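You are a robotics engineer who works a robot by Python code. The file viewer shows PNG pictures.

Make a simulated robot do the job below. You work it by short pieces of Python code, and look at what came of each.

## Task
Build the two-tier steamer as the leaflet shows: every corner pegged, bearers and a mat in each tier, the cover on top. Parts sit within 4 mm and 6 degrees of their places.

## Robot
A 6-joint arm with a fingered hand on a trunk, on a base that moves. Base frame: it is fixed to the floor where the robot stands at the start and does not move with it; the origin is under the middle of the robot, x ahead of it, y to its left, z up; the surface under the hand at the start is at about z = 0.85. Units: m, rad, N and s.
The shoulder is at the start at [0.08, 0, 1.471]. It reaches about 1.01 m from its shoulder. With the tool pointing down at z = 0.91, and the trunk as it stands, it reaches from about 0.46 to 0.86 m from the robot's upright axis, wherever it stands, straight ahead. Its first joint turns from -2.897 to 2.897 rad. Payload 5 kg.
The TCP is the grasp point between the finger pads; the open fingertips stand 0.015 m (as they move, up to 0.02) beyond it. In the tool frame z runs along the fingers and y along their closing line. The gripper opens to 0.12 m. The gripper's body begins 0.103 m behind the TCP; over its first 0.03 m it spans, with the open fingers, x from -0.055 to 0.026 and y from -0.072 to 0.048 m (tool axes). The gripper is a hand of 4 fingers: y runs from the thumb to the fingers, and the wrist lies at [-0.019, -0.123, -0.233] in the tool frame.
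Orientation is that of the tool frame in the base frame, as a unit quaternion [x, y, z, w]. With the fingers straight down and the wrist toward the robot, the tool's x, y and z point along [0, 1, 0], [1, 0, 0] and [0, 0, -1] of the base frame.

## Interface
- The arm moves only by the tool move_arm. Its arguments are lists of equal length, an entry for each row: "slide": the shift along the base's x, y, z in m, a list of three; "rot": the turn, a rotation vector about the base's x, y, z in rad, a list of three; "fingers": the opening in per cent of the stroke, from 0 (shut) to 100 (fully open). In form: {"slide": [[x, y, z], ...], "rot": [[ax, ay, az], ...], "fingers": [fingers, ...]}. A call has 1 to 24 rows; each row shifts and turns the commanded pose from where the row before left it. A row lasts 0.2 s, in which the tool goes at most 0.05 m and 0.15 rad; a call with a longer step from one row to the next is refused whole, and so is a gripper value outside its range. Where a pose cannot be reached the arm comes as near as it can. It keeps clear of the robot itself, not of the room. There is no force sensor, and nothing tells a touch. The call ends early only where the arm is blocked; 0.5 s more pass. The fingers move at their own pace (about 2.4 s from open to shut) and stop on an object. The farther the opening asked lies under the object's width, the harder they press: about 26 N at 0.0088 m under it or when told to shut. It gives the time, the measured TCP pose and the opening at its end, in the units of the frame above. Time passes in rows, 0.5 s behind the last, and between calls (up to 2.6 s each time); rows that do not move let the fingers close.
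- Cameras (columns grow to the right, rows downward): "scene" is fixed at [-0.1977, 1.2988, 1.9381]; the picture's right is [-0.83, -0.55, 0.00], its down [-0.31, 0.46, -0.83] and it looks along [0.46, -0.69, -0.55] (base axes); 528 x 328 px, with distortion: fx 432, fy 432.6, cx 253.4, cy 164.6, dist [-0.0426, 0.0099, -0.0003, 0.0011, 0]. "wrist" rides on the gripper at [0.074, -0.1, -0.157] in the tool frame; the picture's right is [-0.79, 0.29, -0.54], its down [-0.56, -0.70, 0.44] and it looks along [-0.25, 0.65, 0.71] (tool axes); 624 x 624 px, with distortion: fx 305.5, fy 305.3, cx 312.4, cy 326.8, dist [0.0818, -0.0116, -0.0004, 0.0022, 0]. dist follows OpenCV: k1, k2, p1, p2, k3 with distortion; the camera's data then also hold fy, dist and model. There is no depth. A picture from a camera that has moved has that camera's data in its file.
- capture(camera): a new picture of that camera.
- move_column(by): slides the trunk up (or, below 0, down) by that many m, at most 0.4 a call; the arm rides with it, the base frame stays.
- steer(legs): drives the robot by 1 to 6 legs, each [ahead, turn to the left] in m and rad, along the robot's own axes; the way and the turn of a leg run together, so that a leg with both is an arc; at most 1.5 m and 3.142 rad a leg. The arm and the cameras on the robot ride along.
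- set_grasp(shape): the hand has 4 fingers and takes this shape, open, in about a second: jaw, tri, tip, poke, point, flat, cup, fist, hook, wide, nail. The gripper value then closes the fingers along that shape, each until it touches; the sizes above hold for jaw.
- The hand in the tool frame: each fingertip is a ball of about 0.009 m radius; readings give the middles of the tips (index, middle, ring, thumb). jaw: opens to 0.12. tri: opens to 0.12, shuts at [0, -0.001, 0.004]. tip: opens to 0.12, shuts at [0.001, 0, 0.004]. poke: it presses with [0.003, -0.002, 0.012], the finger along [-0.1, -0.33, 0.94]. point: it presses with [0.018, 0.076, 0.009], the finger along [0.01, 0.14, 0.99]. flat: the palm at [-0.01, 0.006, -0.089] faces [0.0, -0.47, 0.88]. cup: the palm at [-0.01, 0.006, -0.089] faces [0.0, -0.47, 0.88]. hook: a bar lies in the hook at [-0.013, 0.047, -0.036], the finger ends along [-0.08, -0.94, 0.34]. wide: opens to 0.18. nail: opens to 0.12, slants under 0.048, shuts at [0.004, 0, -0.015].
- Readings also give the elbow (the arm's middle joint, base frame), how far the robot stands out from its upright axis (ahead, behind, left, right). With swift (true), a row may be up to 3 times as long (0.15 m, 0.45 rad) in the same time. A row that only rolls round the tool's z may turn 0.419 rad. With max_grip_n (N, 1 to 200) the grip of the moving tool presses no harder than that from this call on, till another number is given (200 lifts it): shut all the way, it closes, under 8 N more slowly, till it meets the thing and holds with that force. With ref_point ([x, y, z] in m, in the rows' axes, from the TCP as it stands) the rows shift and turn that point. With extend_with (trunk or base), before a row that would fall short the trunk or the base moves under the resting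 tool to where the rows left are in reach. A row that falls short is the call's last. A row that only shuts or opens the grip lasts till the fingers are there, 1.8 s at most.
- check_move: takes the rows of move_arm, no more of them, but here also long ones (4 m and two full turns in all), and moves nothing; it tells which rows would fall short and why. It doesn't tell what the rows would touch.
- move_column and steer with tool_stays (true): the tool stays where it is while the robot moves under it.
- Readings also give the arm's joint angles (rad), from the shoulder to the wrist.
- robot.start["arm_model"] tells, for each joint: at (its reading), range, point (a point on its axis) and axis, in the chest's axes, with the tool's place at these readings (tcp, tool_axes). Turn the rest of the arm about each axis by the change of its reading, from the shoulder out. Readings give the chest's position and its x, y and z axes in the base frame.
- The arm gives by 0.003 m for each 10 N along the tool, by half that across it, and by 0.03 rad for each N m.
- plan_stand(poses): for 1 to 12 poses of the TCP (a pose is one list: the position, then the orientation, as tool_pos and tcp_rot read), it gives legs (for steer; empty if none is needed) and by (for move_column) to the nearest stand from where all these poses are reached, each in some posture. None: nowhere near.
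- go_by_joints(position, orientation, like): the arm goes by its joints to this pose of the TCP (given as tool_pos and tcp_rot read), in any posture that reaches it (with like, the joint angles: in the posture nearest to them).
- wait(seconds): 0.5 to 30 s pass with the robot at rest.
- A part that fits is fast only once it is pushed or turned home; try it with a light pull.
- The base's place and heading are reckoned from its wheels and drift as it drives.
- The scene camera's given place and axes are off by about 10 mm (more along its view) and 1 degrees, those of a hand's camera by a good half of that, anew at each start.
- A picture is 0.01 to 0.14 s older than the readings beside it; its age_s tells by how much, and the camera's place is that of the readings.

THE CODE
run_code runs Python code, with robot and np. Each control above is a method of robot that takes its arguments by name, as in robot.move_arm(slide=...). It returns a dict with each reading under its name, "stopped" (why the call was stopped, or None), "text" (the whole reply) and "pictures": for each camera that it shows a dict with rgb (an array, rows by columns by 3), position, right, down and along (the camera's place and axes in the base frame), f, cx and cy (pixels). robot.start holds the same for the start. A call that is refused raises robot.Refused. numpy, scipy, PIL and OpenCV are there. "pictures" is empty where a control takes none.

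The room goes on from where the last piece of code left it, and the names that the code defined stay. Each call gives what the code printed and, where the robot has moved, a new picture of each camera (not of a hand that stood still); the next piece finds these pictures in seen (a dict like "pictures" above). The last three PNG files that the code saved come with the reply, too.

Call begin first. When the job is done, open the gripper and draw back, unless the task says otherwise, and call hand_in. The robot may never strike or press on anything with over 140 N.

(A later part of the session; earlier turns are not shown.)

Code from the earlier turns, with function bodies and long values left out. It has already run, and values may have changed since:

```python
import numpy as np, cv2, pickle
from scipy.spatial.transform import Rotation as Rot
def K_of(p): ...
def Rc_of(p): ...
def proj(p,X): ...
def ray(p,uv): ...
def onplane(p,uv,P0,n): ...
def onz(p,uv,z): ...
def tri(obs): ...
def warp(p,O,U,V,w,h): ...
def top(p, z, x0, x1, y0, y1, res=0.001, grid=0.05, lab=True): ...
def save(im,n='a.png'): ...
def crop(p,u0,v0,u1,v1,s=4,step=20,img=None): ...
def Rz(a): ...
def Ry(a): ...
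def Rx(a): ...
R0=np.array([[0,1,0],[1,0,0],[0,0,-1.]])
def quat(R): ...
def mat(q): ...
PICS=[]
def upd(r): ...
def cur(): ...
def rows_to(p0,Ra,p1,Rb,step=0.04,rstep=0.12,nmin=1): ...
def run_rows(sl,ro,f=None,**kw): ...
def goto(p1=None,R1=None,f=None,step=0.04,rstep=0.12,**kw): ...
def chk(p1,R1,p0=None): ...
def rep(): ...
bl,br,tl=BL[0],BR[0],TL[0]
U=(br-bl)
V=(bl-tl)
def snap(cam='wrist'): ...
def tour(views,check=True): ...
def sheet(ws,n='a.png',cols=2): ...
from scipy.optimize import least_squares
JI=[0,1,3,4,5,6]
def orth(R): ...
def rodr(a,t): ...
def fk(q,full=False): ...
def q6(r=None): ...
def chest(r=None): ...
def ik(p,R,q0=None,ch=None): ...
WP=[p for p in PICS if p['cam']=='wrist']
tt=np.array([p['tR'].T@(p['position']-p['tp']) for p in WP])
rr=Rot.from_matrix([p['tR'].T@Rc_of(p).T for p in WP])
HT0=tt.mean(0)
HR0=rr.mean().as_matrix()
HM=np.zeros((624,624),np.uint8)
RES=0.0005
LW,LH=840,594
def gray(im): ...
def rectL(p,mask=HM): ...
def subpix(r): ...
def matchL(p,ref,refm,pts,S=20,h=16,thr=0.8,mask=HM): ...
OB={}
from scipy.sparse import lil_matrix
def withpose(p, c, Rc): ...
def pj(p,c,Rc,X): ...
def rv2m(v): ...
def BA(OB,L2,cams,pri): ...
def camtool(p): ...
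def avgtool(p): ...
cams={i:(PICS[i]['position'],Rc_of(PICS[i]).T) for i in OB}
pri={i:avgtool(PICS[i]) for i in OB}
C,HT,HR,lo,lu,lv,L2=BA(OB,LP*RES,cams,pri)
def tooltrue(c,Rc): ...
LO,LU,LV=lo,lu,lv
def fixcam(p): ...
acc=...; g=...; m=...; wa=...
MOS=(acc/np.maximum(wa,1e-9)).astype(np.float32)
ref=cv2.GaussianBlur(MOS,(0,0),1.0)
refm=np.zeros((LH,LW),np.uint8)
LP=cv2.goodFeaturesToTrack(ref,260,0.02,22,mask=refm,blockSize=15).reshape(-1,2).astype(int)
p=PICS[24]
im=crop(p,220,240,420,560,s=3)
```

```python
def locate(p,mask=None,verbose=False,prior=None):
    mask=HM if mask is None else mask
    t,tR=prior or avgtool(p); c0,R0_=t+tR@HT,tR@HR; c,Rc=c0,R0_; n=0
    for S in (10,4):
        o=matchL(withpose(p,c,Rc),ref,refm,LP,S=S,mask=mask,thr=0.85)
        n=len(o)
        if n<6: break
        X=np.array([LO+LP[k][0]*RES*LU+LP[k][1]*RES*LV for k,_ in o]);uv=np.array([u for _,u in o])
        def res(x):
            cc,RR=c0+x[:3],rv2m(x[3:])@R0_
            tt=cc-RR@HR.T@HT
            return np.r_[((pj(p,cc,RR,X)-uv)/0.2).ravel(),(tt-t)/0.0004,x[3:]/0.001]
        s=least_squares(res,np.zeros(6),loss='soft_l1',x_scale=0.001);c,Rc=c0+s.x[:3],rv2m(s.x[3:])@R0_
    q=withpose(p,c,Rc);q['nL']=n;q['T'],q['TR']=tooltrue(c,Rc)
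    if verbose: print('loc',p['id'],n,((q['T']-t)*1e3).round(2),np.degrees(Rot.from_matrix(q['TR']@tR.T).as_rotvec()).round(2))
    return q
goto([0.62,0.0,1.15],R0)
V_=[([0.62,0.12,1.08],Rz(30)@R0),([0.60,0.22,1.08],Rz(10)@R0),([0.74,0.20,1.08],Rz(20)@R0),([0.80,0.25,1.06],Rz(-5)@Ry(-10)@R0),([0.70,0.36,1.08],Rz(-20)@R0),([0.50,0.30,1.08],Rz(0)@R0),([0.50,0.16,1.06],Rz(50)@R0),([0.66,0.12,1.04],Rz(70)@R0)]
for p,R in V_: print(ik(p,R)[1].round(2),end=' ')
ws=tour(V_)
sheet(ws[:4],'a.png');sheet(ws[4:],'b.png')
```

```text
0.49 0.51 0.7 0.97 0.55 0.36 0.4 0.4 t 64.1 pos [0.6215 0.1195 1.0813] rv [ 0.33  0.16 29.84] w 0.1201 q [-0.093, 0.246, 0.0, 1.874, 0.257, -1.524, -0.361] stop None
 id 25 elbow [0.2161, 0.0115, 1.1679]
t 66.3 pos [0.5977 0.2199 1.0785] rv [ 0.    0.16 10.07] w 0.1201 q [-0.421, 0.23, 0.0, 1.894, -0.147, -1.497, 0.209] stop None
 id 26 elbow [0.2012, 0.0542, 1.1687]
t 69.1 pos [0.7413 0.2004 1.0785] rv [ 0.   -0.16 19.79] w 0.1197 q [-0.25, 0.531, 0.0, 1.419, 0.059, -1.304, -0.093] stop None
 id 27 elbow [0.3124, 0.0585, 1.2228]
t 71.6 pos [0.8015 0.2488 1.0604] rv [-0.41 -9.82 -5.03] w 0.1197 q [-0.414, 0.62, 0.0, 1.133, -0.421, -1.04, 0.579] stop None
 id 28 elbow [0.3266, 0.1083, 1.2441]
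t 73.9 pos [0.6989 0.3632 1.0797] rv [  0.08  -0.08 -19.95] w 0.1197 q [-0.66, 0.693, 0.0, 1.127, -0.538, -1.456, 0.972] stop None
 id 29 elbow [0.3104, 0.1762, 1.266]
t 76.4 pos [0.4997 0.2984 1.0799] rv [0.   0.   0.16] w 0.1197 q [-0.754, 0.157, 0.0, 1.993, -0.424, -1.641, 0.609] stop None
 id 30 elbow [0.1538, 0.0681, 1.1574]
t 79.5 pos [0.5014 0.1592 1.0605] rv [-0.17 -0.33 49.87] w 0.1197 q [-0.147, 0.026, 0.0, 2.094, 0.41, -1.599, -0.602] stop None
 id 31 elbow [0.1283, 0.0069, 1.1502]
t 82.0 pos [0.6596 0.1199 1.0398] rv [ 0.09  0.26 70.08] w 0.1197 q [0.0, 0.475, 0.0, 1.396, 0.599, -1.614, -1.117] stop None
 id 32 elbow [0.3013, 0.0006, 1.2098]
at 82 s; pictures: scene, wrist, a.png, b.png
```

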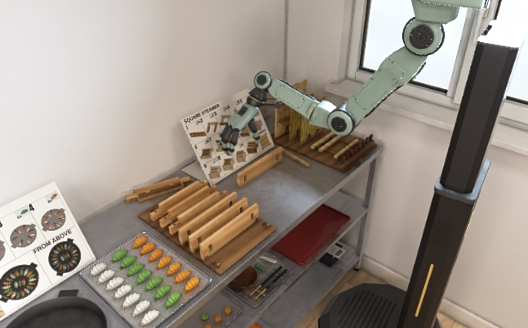

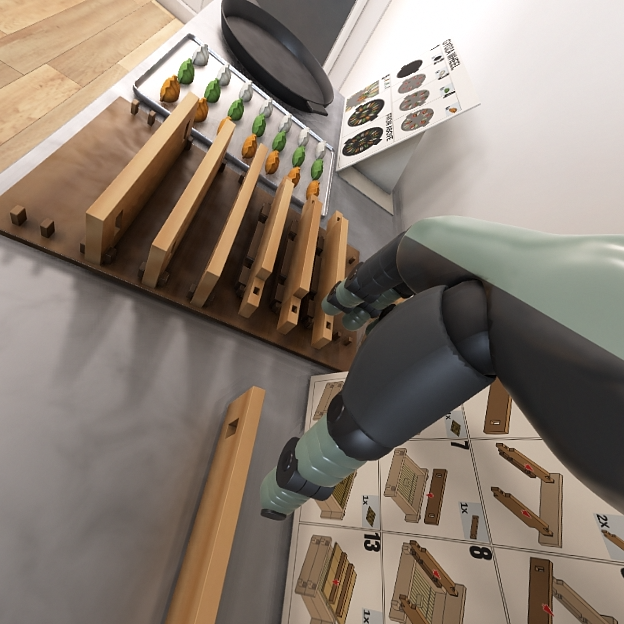

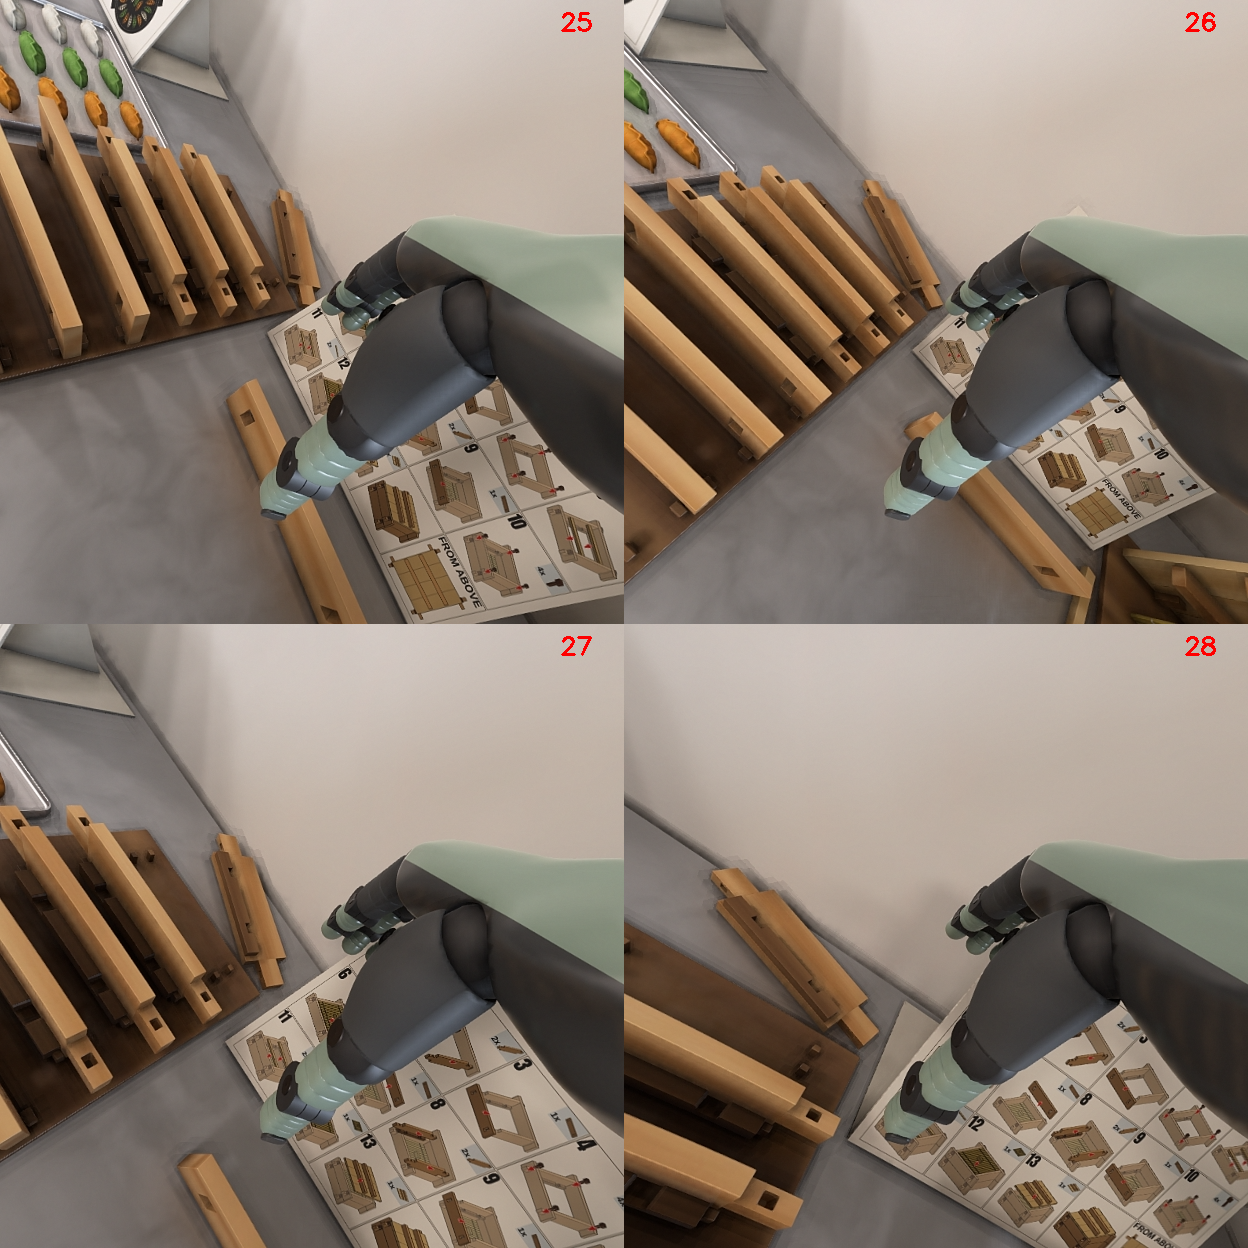

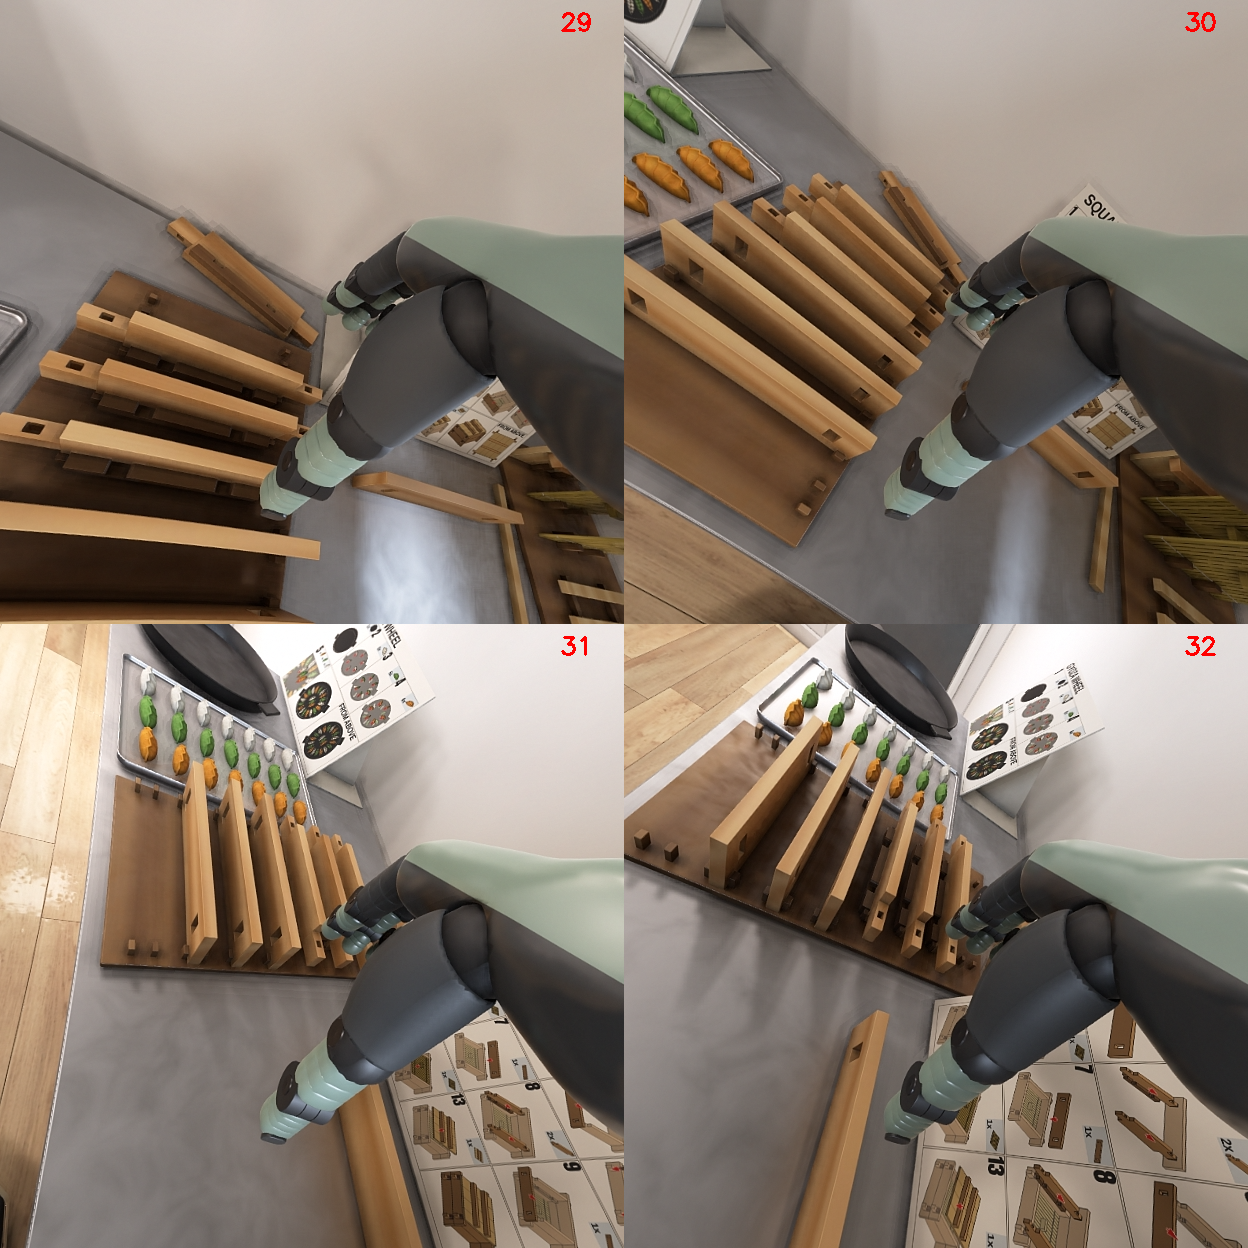

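```python
for i,p in enumerate(PICS):
    if p['cam']=='wrist':
        PICS[i]['raw']=(p['position'].copy(),Rc_of(p).T)
F={i:locate(p,verbose=i>24) for i,p in enumerate(PICS) if p['cam']=='wrist'}
save(crop(F[23],0,150,320,370,s=4),'a.png')
save(crop(F[28],0,220,280,624,s=3.5),'b.png')
save(crop(F[29],0,200,340,540,s=4),'c.png')
```

```text
loc 25 85 [0.59 0.29 0.23] [-0.02 -0.09  0.08]
loc 26 54 [0.85 0.68 0.11] [ 0.02 -0.02  0.03]
loc 27 78 [-0.04  1.02  0.65] [-0.01 -0.    0.04]
loc 28 107 [-0.29  0.95  0.54] [-0.08 -0.09  0.05]
loc 29 22 [ 0.23  0.12 -0.01] [ 0.03 -0.02  0.01]
loc 30 16 [ 0.14  0.29 -0.21] [0.05 0.01 0.06]
loc 31 58 [-0.16  1.2  -0.18] [0.03 0.03 0.04]
loc 32 42 [0.32 1.46 0.61] [-0.04 -0.05  0.07]
at 82 s; pictures: a.png, b.png, c.png
```

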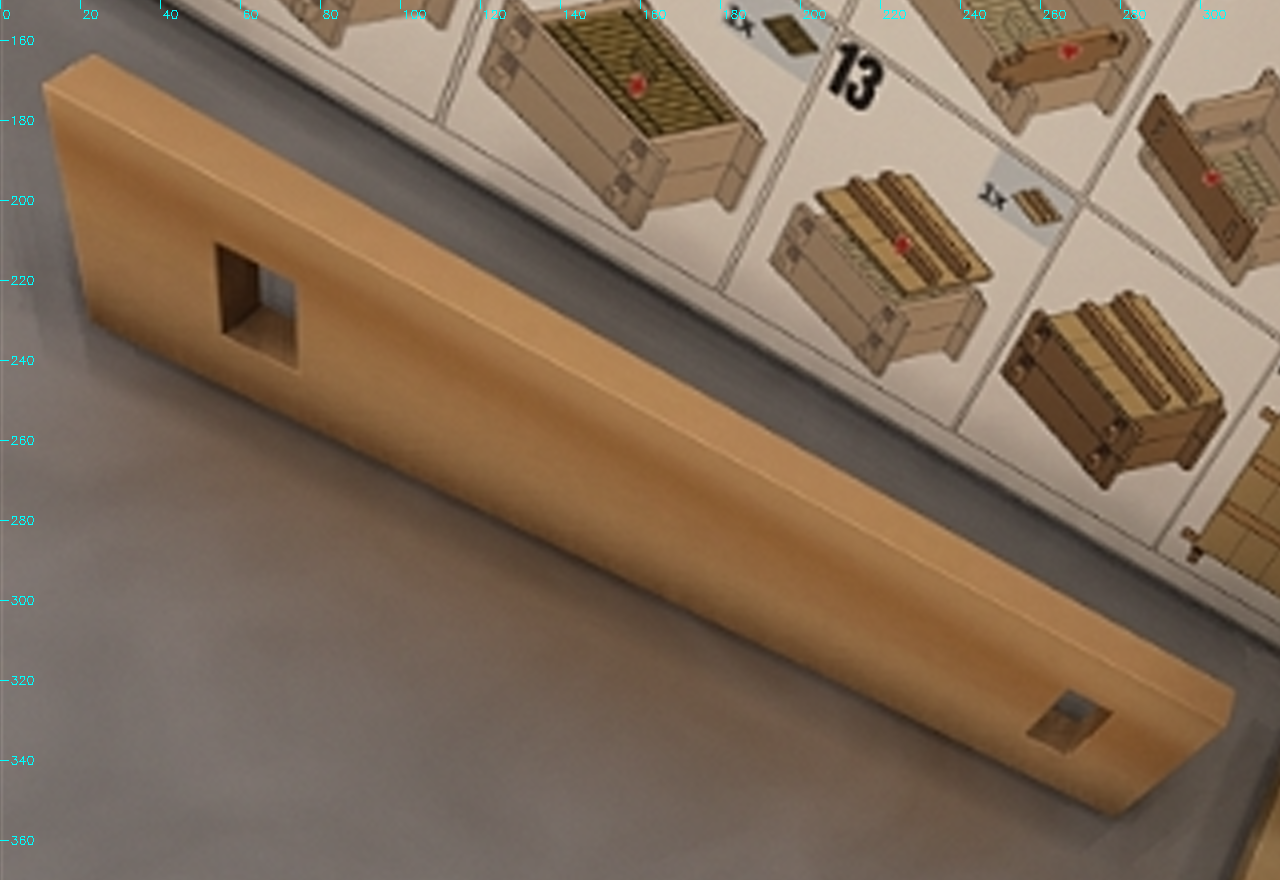

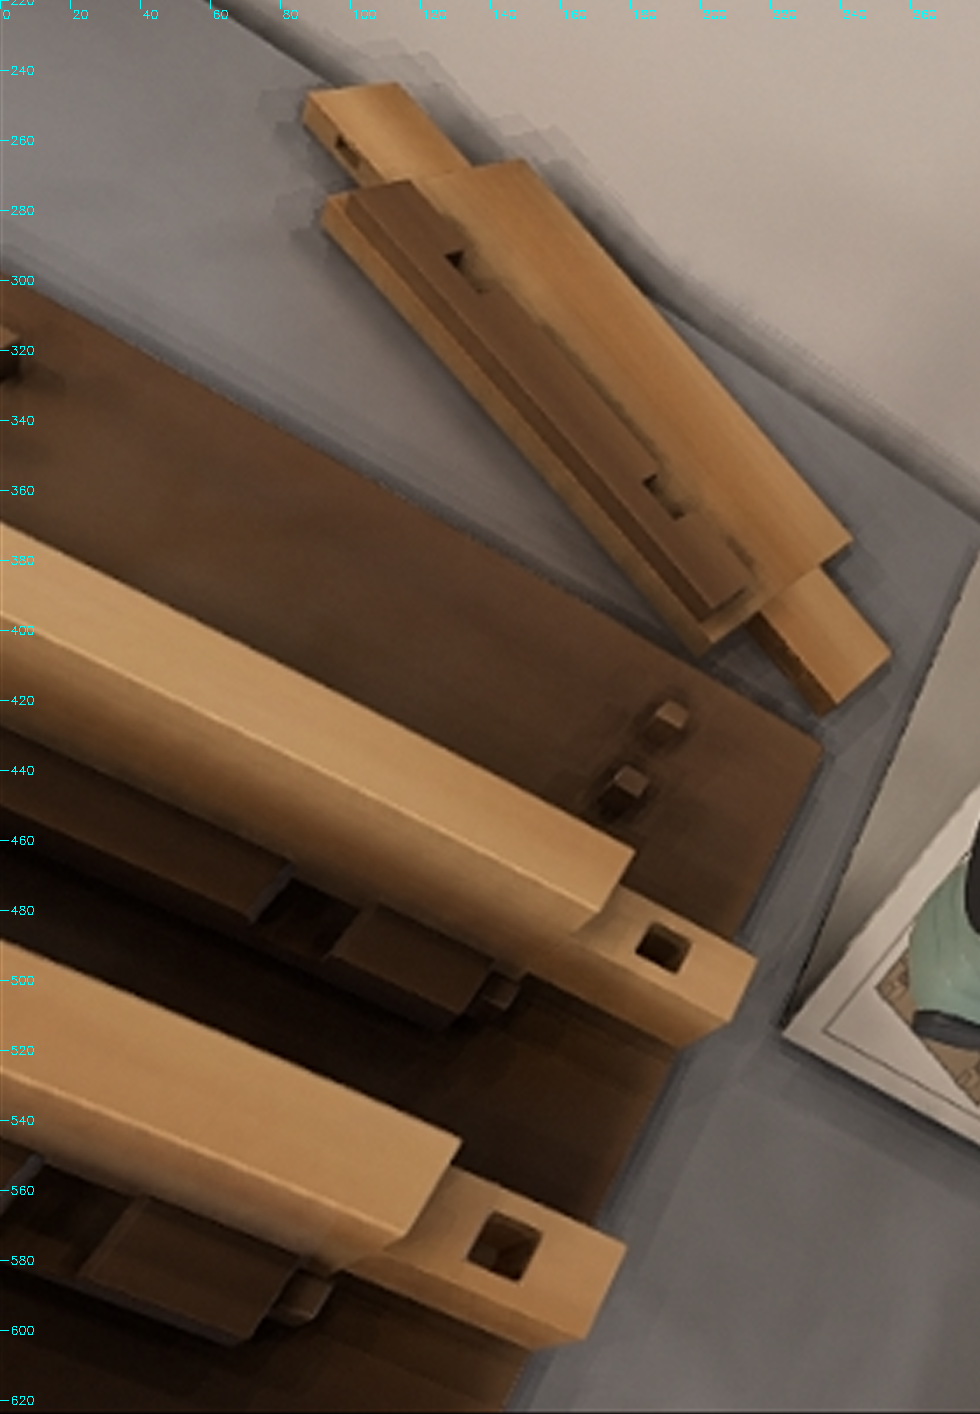

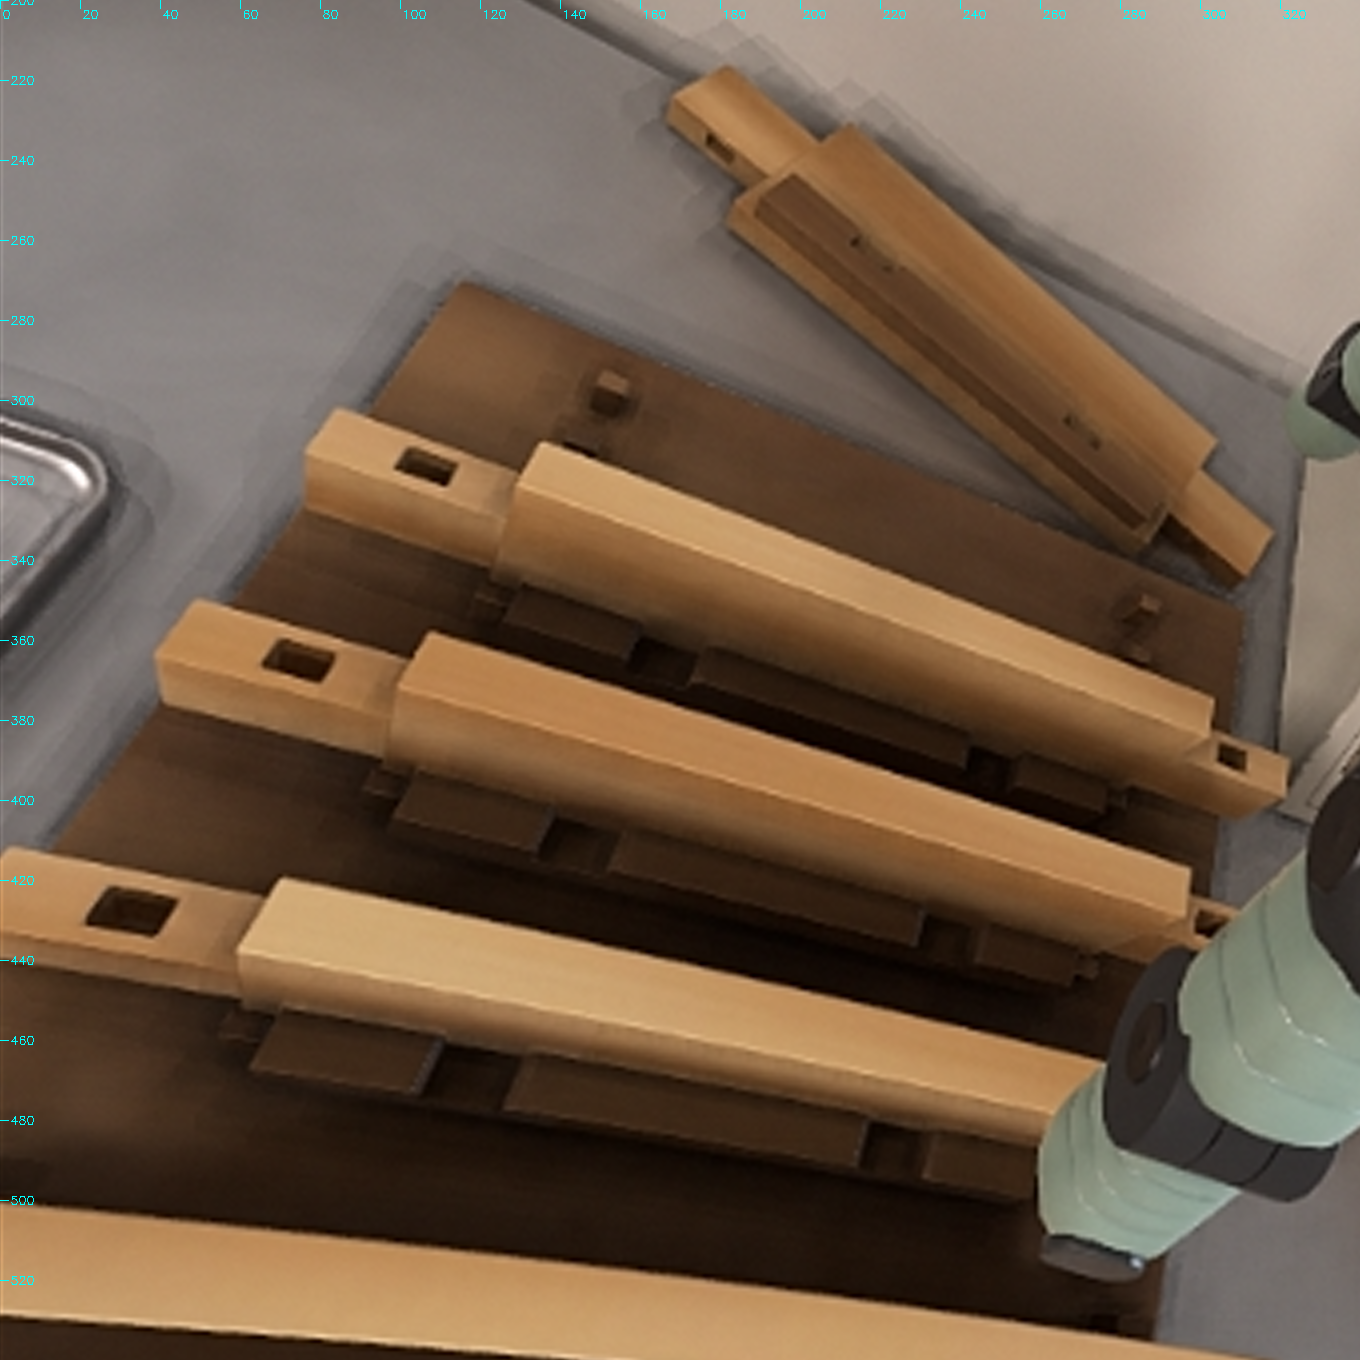

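```python
OB={}
for i,p in F.items():
    o=matchL(p,ref,refm,LP,S=5,thr=0.88)
    if len(o)>=12: OB[i]=o
cams={i:(F[i]['position'],Rc_of(F[i]).T) for i in OB};pri={i:avgtool(PICS[i]) for i in OB}
C,HT,HR,lo,lu,lv,L2=BA(OB,LP*RES,cams,pri)
print('HT',HT,'dR',np.degrees(Rot.from_matrix(HR0.T@HR).as_rotvec()),lo-LO,lu,lv)
A=np.c_[LP*RES,np.ones(len(LP))];co=np.linalg.lstsq(A,L2,rcond=None)[0];print(co,np.std(A@co-L2,0)*1e3)
LX=lo+L2[:,:1]*lu+L2[:,1:]*lv
for i in OB:
    t,tR=tooltrue(*C[i]);print(i,((pri[i][0]-t)*1e3).round(1),end=' ')
```

```text
med res px 0.01934429858818021 rms 0.04030741007212751
HT [ 0.0727 -0.1094 -0.1546] dR [-0.0575  0.2049  0.1348] [ 0.0002 -0.0004  0.0003] [-0.1298 -0.9915 -0.0016] [-0.4947  0.0661 -0.8665]
[[ 0.9995 -0.    ]
 [-0.0001  0.9994]
 [ 0.0001  0.0001]] [0.0456 0.0328]
0 [-1.  -0.2 -0.4] 2 [-0.5 -0.6  0.5] 3 [ 0.1 -0.3  0.5] 4 [0.2 0.8 1. ] 5 [-0.   0.4  0.5] 6 [-0.2  0.4 -0.3] 7 [ 0.  -0.   0.6] 8 [ 0.1 -0.2  0.2] 9 [ 0.2 -0.2 -0.4] 10 [ 0.   0.3 -0.5] 13 [ 0.2 -0.   0.2] 14 [0.6 0.  0.2] 15 [ 0.2 -0.4  0.6] 16 [ 0.1  0.6 -0.6] 17 [ 0.3  0.  -0.3] 18 [ 0.7  0.1 -0.1] 19 [-0.1 -0.4 -0.2] 20 [-0.4  0.5 -0.4] 21 [ 0.5  0.1 -0.2] 22 [ 0.1  0.4 -0.1] 23 [-0.  -0.2  0.5] 24 [0.3 0.5 0.2] 25 [-0.4  0.2 -0. ] 26 [-0.6 -0.3 -0. ] 27 [ 0.2 -0.5 -0.5] 28 [ 0.4 -0.6 -0.3] 29 [-0.2 -0.1 -0.1] 30 [-0.  -0.2  0.2] 31 [ 0.3 -0.4  0.2] 32 [-0.2 -0.7 -0.4]
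at 82 s; pictures: none, as the robot has not moved
```

```python
co=np.linalg.lstsq(A,LX,rcond=None)[0];LU,LV,LO=co[0],co[1],co[2]
F={i:locate(p) for i,p in enumerate(PICS) if p['cam']=='wrist'}
lib4=r'''
from scipy.ndimage import map_coordinates
def boxes_edges(fn,d):
    # fn(d)-> (adds,subs) lists of boxes [x0,x1,y0,y1,z0,z1]; returns function giving (edges, solid boxes) for any d with the same topology
    ad,sb=fn(d);allb=np.array(ad+sb,float);idx=[];co=[]
    for a in range(3):
        v=allb[:,2*a:2*a+2].ravel();u,ii=np.unique(np.round(v,7),return_index=True);idx.append(ii);co.append(u)
    cs=[(c[1:]+c[:-1])/2 for c in co];G=np.stack(np.meshgrid(*cs,indexing='ij'),-1)
    ins=lambda b:np.all((G>np.array(b[0::2]))&(G<np.array(b[1::2])),-1)
    occ=np.zeros(G.shape[:3],bool)
    for b in ad:occ|=ins(b)
    for b in sb:occ&=~ins(b)
    P=np.pad(occ,1);E=[]
    for a in range(3):
        b,c=[k for k in range(3) if k!=a];Q=np.moveaxis(P,(a,b,c),(0,1,2))
        for j in range(len(co[b])):
            for k in range(len(co[c])):
                run=None;prev=None
                for i in range(len(co[a])):
                    if i<len(co[a])-1:
                        q=Q[i+1,j:j+2,k:k+2];s=q.sum();key=tuple(q.ravel()) if s in(1,3) else None
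                    else:key=None
                    if key!=prev:
                        if prev is not None:
                            e=np.zeros((2,3),int);e[:,b]=j;e[:,c]=k;e[0,a]=run;e[1,a]=i;E.append(e)
                        run=i;prev=key
    E=np.array(E);S=[];o=occ.copy()
    while o.any():
        i,j,k=np.argwhere(o)[0];i1,j1,k1=i+1,j+1,k+1
        while k1<o.shape[2] and o[i:i1,j:j1,k1].all():k1+=1
        while j1<o.shape[1] and o[i:i1,j1,k:k1].all():j1+=1
        while i1<o.shape[0] and o[i1,j:j1,k:k1].all():i1+=1
        o[i:i1,j:j1,k:k1]=False;S.append([[i,j,k],[i1,j1,k1]])
    S=np.array(S)
    def get(d2):
        ad,sb=fn(d2);allb=np.array(ad+sb,float);c=[allb[:,2*a:2*a+2].ravel()[idx[a]] for a in range(3)]
        return np.stack([c[a][E[...,a]] for a in range(3)],-1),np.stack([c[a][S[...,a]] for a in range(3)],-1)
    return get
KIND={};DIM={}
def defkind(k,fn,d): DIM[k]=dict(d);KIND[k]=boxes_edges(fn,d)
def geo(k): return KIND[k](DIM[k])
OBJ={}
def hidden(c,X,objs,eps=0.0012):
    hid=np.zeros(len(X),bool)
    for o in objs:
        S=geo(o['k'])[1];cl=(c-o['p'])@o['R'];Xl=(X-o['p'])@o['R'];D=Xl-cl;Ln=np.linalg.norm(D,axis=1);D=np.where(np.abs(D)<1e-9,1e-9,D)
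        t0=(S[None,:,0]+2e-5-cl)/D[:,None];t1=(S[None,:,1]-2e-5-cl)/D[:,None]
        tn=np.minimum(t0,t1).max(-1);tf=np.maximum(t0,t1).min(-1)
        hid|=((tn<tf)&(tf>0)&(tn<(1-eps/Ln)[:,None])).any(1)
    return hid
def samples(p,o,objs,ds=0.003,mask=None,end=0.0015):
    E=geo(o['k'])[0];ei=[];tt=[]
    for n,e in enumerate(E):
        L=np.linalg.norm(e[1]-e[0])
        if L<2*end: continue
        m=max(2,int((L-2*end)/ds)+1);m=min(m,30);ei+=[n]*m;tt+=list(np.linspace(end/L,1-end/L,m))
    ei=np.array(ei);tt=np.array(tt)
    X=(E[ei,0]*(1-tt[:,None])+E[ei,1]*tt[:,None])@o['R'].T+o['p'];D=(E[ei,1]-E[ei,0])@o['R'].T;D/=np.linalg.norm(D,axis=1,keepdims=True)
    uv=proj(p,X);h,w=p['rgb'].shape[:2]
    ok=(uv[:,0]>3)&(uv[:,0]<w-4)&(uv[:,1]>3)&(uv[:,1]<h-4)&(((X-p['position'])@Rc_of(p)[2])>0.03)
    mask=p.get('mask',HM if p['cam']=='wrist' else None) if mask is None else mask
    if mask is not None: ok[ok]&=mask[uv[ok,1].astype(int),uv[ok,0].astype(int)]==0
    if ok.any(): ok[ok]&=~hidden(p['position'],X[ok],objs)
    T=proj(p,X+D*0.001)-uv;nt=np.linalg.norm(T,axis=1);ok&=nt>0.08;T/=np.maximum(nt,1e-9)[:,None]
    return ei[ok],tt[ok],uv[ok],np.c_[-T[ok,1],T[ok,0]]
def feat(p):
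    if 'ft' not in p:
        a=p['rgb'].astype(np.float32);L=np.log(a+12)
        lum=L.mean(2);p['ft']=[cv2.GaussianBlur(x,(0,0),0.6) for x in (a.mean(2)/100,(a[...,0]-a[...,2])/60,(a[...,1]-a[...,2])/90)]
    return p['ft']
def search(p,uv,N,S,thr=0.025):
    s=np.arange(-S-0.5,S+0.51,0.25);T=np.c_[N[:,1],-N[:,0]];g=0
    for ch in feat(p):
        v=0
        for a in(-1,0,1):
            Q=uv[:,None]+s[None,:,None]*N[:,None]+a*T[:,None]
            v=v+map_coordinates(ch,[Q[...,1],Q[...,0]],order=3,prefilter=False,mode='nearest')/3
        g=g+(v[:,4:]-v[:,:-4])**2
    g=np.sqrt(g);s=s[2:-2]
    pk=np.zeros_like(g,bool);pk[:,1:-1]=(g[:,1:-1]>=g[:,2:])&(g[:,1:-1]>g[:,:-2])
    sc=np.where(pk,np.minimum(g,0.25)*np.exp(-0.5*(s/(0.7*S))**2),0);j=np.clip(sc.argmax(1),1,len(s)-2);r=np.arange(len(g))
    a,b,c=g[r,j-1],g[r,j],g[r,j+1];off=s[j]+0.25*np.clip(0.5*(a-c)/np.minimum(a-2*b+c,-1e-9),-1,1)
    return off,(sc.max(1)>0)&(b>thr),b
def fit(names,pics,dof='xyzabc',dims=(),Ss=(5,3,2,1.5),others=None,verbose=True,rigid=False,sig=(0.01,0.1),efilt=None):
    if isinstance(names,str):names=[names]
    sel=['xyzabc'.index(c) for c in dof];ng=1 if rigid else len(names);n=len(sel)
    base={k:(OBJ[k]['p'].copy(),OBJ[k]['R'].copy()) for k in names};d0=[DIM[k][q] for k,q in dims];ctr=base[names[0]][0]
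    def apply(x):
        for a,k in enumerate(names):
            v=np.zeros(6);g=0 if rigid else a;v[sel]=x[g*n:g*n+n];dR=rv2m(v[3:]);c=ctr if rigid else base[k][0]
            OBJ[k]['p']=c+dR@(base[k][0]-c)+v[:3];OBJ[k]['R']=dR@base[k][1]
        for a,(k,q) in enumerate(dims):DIM[k][q]=d0[a]+x[ng*n+a]
    x=np.zeros(ng*n+len(dims));pw=np.r_[np.tile([1/sig[0] if s<3 else 1/sig[1] for s in sel],ng),np.ones(len(dims))/0.005]
    for S in Ss:
        apply(x);objs=[OBJ[k] for k in (OBJ if others is None else set(list(others)+list(names)))];M=[]
        for p in pics:
            for k in names:
                ei,tt,uv,N=samples(p,OBJ[k],objs)
                if efilt is not None and len(ei):
                    kp=efilt(k,geo(OBJ[k]['k'])[0])[ei];ei,tt,uv,N=ei[kp],tt[kp],uv[kp],N[kp]
                if len(ei)==0:continue
                off,ok,b=search(p,uv,N,S)
                if ok.any():M.append((p,Rc_of(p).T,k,ei[ok],tt[ok,None],(uv+off[:,None]*N)[ok],N[ok],np.sqrt(np.minimum(b[ok],0.15)/0.15)))
        if not M: print('no edges');return None
        def res(x):
            apply(x);G={k:geo(OBJ[k]['k'])[0]@OBJ[k]['R'].T+OBJ[k]['p'] for k in names}
            return np.concatenate([w*((pj(p,p['position'],Rc,G[k][ei,0]*(1-t)+G[k][ei,1]*t)-u)*N).sum(1) for p,Rc,k,ei,t,u,N,w in M]+[x*pw*0.5])
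        s=least_squares(res,x,loss='cauchy',f_scale=max(0.3,S/5),x_scale=0.001,max_nfev=15);x=s.x
    f=res(x);J=s.jac;sd=np.sqrt(np.diag(np.linalg.pinv(J.T@J)))*0.7
    if verbose:
        print('fit n',len(f),'med',np.median(np.abs(f)).round(3),'inl',np.mean(np.abs(f)<0.5).round(2),'sd',(sd[:n]*np.array([1e3 if s<3 else 57.3 for s in sel])).round(2))
        for k in names: show(k)
        if dims: print({k+'.'+q:round(DIM[k][q]*1e3,2) for k,q in dims})
    return f
def show(k):
    o=OBJ[k];print(' ',k,(o['p']*1e3).round(1),'zyx',Rot.from_matrix(o['R']).as_euler('ZYX',degrees=True).round(2))
def overlay(p,names=None,box=None,s=3,others=None,pad=15,gain=1.0,maxw=1300):
    names=[names] if isinstance(names,str) else (names or list(OBJ));objs=[OBJ[k] for k in (OBJ if others is None else set(list(others)+list(names)))]
    U=[samples(p,OBJ[k],objs,ds=0.002,end=0.0002)[2] for k in names];U=np.vstack(U)
    h,w=p['rgb'].shape[:2]
    if box is None:
        box=(max(0,int(U[:,0].min())-pad),max(0,int(U[:,1].min())-pad),min(w,int(U[:,0].max())+pad),min(h,int(U[:,1].max())+pad)) if len(U) else (0,0,w,h)
    s=min(s,maxw/max(box[2]-box[0],box[3]-box[1]))
    img=p['rgb'] if gain==1 else (255*(p['rgb']/255.)**(1/gain)).astype(np.uint8)
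    im=crop(p,*box,s=s,img=img)
    for u in U: cv2.circle(im,(int(round((u[0]-box[0])*s)),int(round((u[1]-box[1])*s))),1,(0,255,0),-1)
    return im
def tile(ims,n='a.png',cols=2):
    rows=[]
    for i in range(0,len(ims),cols):
        r=ims[i:i+cols];h=max(m.shape[0] for m in r);rows.append(np.hstack([np.pad(m,((0,h-m.shape[0]),(0,4),(0,0))) for m in r]))
    w=max(r.shape[1] for r in rows);save(np.vstack([np.pad(r,((0,4),(0,w-r.shape[1]),(0,0))) for r in rows]),n)
'''
open('lib4.py','w').write(lib4); exec(lib4)
def fM(d):
    L,T,H,a,b,z0,z1=[d[k] for k in 'L T H a b z0 z1'.split()]
    return [[-L/2,L/2,-T/2,T/2,0,H]],[[a,b,-T/2,T/2,z0,z1],[-b,-a,-T/2,T/2,z0,z1]]
a=tri([(F[23],(11,171.5)),(F[2],(30,364))]);b=tri([(F[23],(308.5,322)),(F[2],(242.5,493))]);print(a,b)
print(onz(F[23],(22.5,230),0.85),onz(F[23],(279,354),0.85))
```

```text
(array([0.6607, 0.1526, 0.9197]), [0.78, 0.5]) (array([ 0.6361, -0.123 ,  0.9233]), [0.56, 0.52])
[0.6616 0.1537 0.85  ] [ 0.6261 -0.1236  0.85  ]
at 82 s; pictures: none, as the robot has not moved
```

```python
a=onz(F[23],(11,171.5),0.92);b=onz(F[23],(307,331),0.92);c=onz(F[23],(23,164),0.92);print(a,b,c,np.linalg.norm(a-b),np.linalg.norm(a-c))
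ex=(a-b)/np.linalg.norm(a-b);ey=np.cross([0,0,1],ex);mid=(a+b)/2
for uv in [(54,210.5),(74.5,220),(55.5,233),(74.5,242),(267.5,322),(278,328),(257,333),(266,338.5)]:
    X=onplane(F[23],uv,a,ey);print(((X-mid)@ex*1e3).round(1),(X[2]*1e3-850).round(1))
defkind('M',fM,dict(L=0.28,T=0.014,H=0.07,a=0.0975,b=0.1135,z0=0.02,z1=0.05))
OBJ['M1']=dict(k='M',p=np.r_[(mid-ey*0.007)[:2],0.85],R=np.c_[ex,ey,[0,0,1]])
pics=[F[i] for i in (2,7,9,14,15,16,17,18,19,20,21,22,23,24,25,26,32)]
fit('M1',pics,dims=[('M',k) for k in 'L T H a b z0 z1'.split()],Ss=(4,3,2,1.5,1.5))
tile([overlay(F[i],'M1',s=2.2) for i in (23,17,19,25)])
```

```text
[0.6604 0.1529 0.92  ] [ 0.6258 -0.1233  0.92  ] [0.6731 0.1514 0.92  ] 0.2783728691995852 0.012775359605191916
112.2 51.0
97.0 52.5
112.5 21.3
97.3 21.9
-97.2 50.4
-111.5 49.5
-97.2 21.1
-110.6 19.2
fit n 2513 med 0.115 inl 0.88 sd [0.08 0.05 0.22 0.06 0.08 0.02]
  M1 [650.6  14.4 850. ] zyx [82.6  -0.02 -0.37]
{'M.L': np.float64(279.52), 'M.T': np.float64(13.84), 'M.H': np.float64(68.94), 'M.a': np.float64(97.31), 'M.b': np.float64(112.56), 'M.z0': np.float64(20.41), 'M.z1': np.float64(50.49)}
at 82 s; pictures: a.png
```

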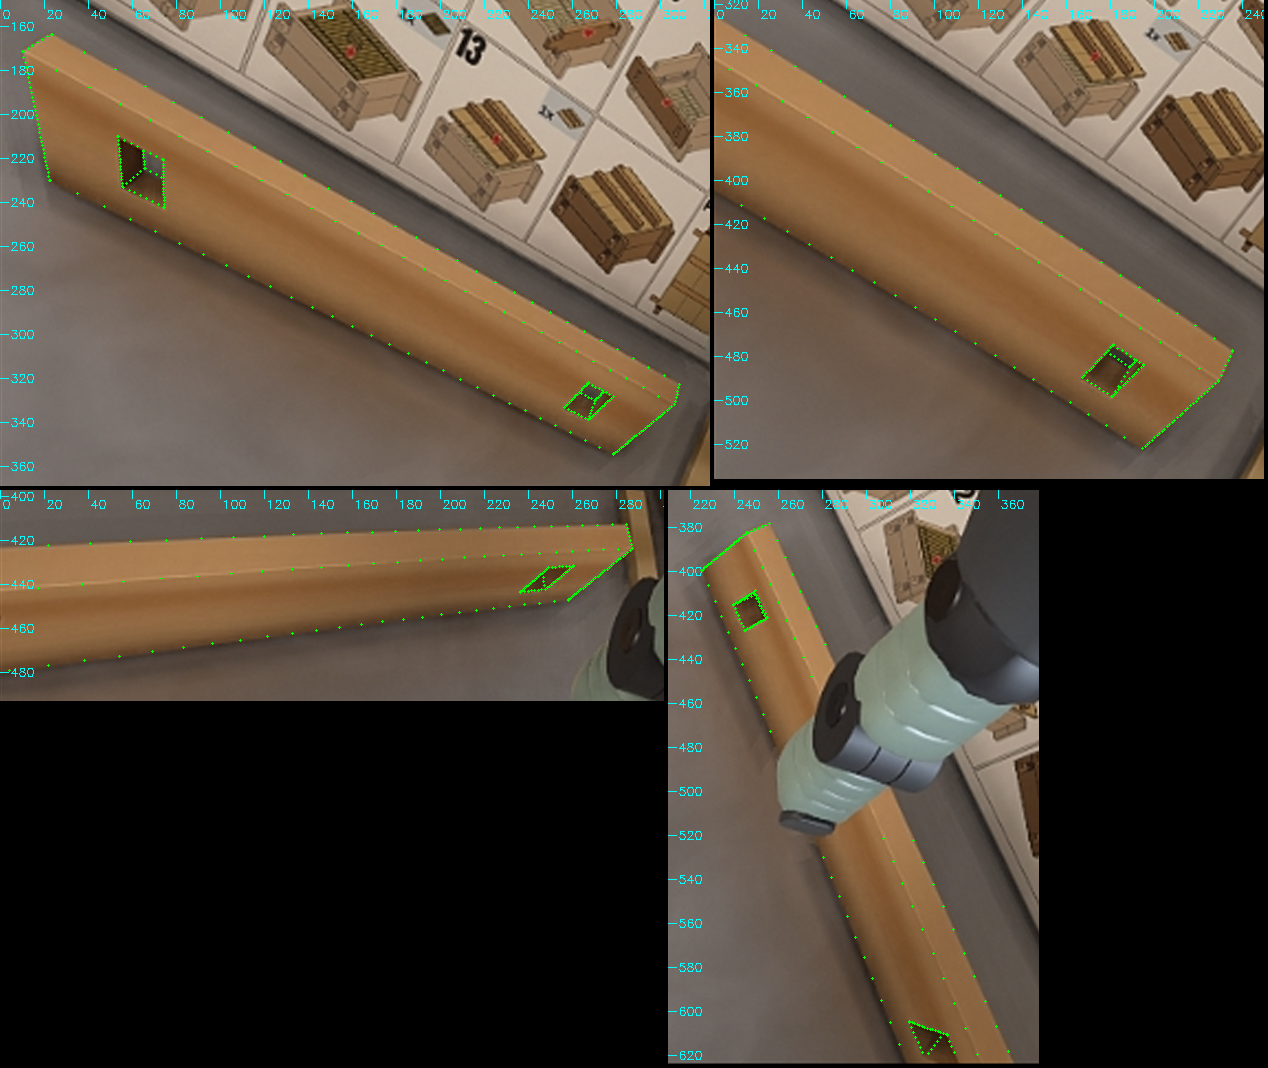

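```python
DIM['M'].update(L=0.280,T=0.014,H=0.070,a=0.0974,b=0.1126,z0=0.0194,z1=0.0506)
print(tri([(F[28],(181,463)),(F[29],(303,375))]),tri([(F[28],(215.5,494)),(F[29],(321.5,389.5))]),tri([(F[28],(235,433)),(F[29],(310.5,352))]))
zt=0.926
for nm,pts in dict(T3=[(136,310.5),(129,320),(303,375),(301.5,384)],T2=[(107,358),(99.5,371),(297,417.5),(296.5,429)],T1=[(70,419.5),(59.5,438)]).items():
    print(nm,onz(F[29],pts,zt))
print(onz(F[29],[(84,302),(76,313),(321.5,389.5),(321,399),(102,312),(115,316),(111,321.5),(98,317)],zt-0.02))
for z in (0.876,0.884): print(onz(F[29],[(62,467),(105,473.5),(125.5,476.5),(215,491),(230,493),(111,459.5),(131,462.5)],z))
save(crop(F[32],60,100,380,370,s=4,img=(255*(F[32]['rgb']/255.)**0.6).astype(np.uint8)),'a.png')
save(crop(F[27],0,170,300,480,s=4,img=(255*(F[27]['rgb']/255.)**0.6).astype(np.uint8)),'b.png')
```

```text
(array([0.773, 0.283, 0.927]), [0.87, 0.48]) (array([0.7677, 0.2419, 0.9078]), [0.21, 0.11]) (array([0.8507, 0.2264, 0.8558]), [0.33, 0.22])
T3 [[0.7985 0.4765 0.926 ]
 [0.7863 0.4792 0.926 ]
 [0.7728 0.2823 0.926 ]
 [0.7605 0.2843 0.926 ]]
T2 [[0.7445 0.4842 0.926 ]
 [0.7318 0.4857 0.926 ]
 [0.719  0.2896 0.926 ]
 [0.7062 0.2899 0.926 ]]
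T1 [[0.6904 0.4911 0.926 ]
 [0.6769 0.4924 0.926 ]]
[[0.804  0.5192 0.906 ]
 [0.7904 0.5209 0.906 ]
 [0.7684 0.2406 0.906 ]
 [0.755  0.2418 0.906 ]
 [0.7982 0.5032 0.906 ]
 [0.7975 0.4921 0.906 ]
 [0.7905 0.4934 0.906 ]
 [0.7918 0.5044 0.906 ]]
[[0.6639 0.4865 0.876 ]
 [0.6599 0.4551 0.876 ]
 [0.658  0.4388 0.876 ]
 [0.6477 0.3555 0.876 ]
 [0.6463 0.3394 0.876 ]
 [0.6712 0.4543 0.876 ]
 [0.6695 0.438  0.876 ]]
[[0.6629 0.4861 0.884 ]
 [0.659  0.4554 0.884 ]
 [0.6572 0.4395 0.884 ]
 [0.6471 0.3581 0.884 ]
 [0.6457 0.3423 0.884 ]
 [0.67   0.4546 0.884 ]
 [0.6684 0.4386 0.884 ]]
at 82 s; pictures: a.png, b.png
```

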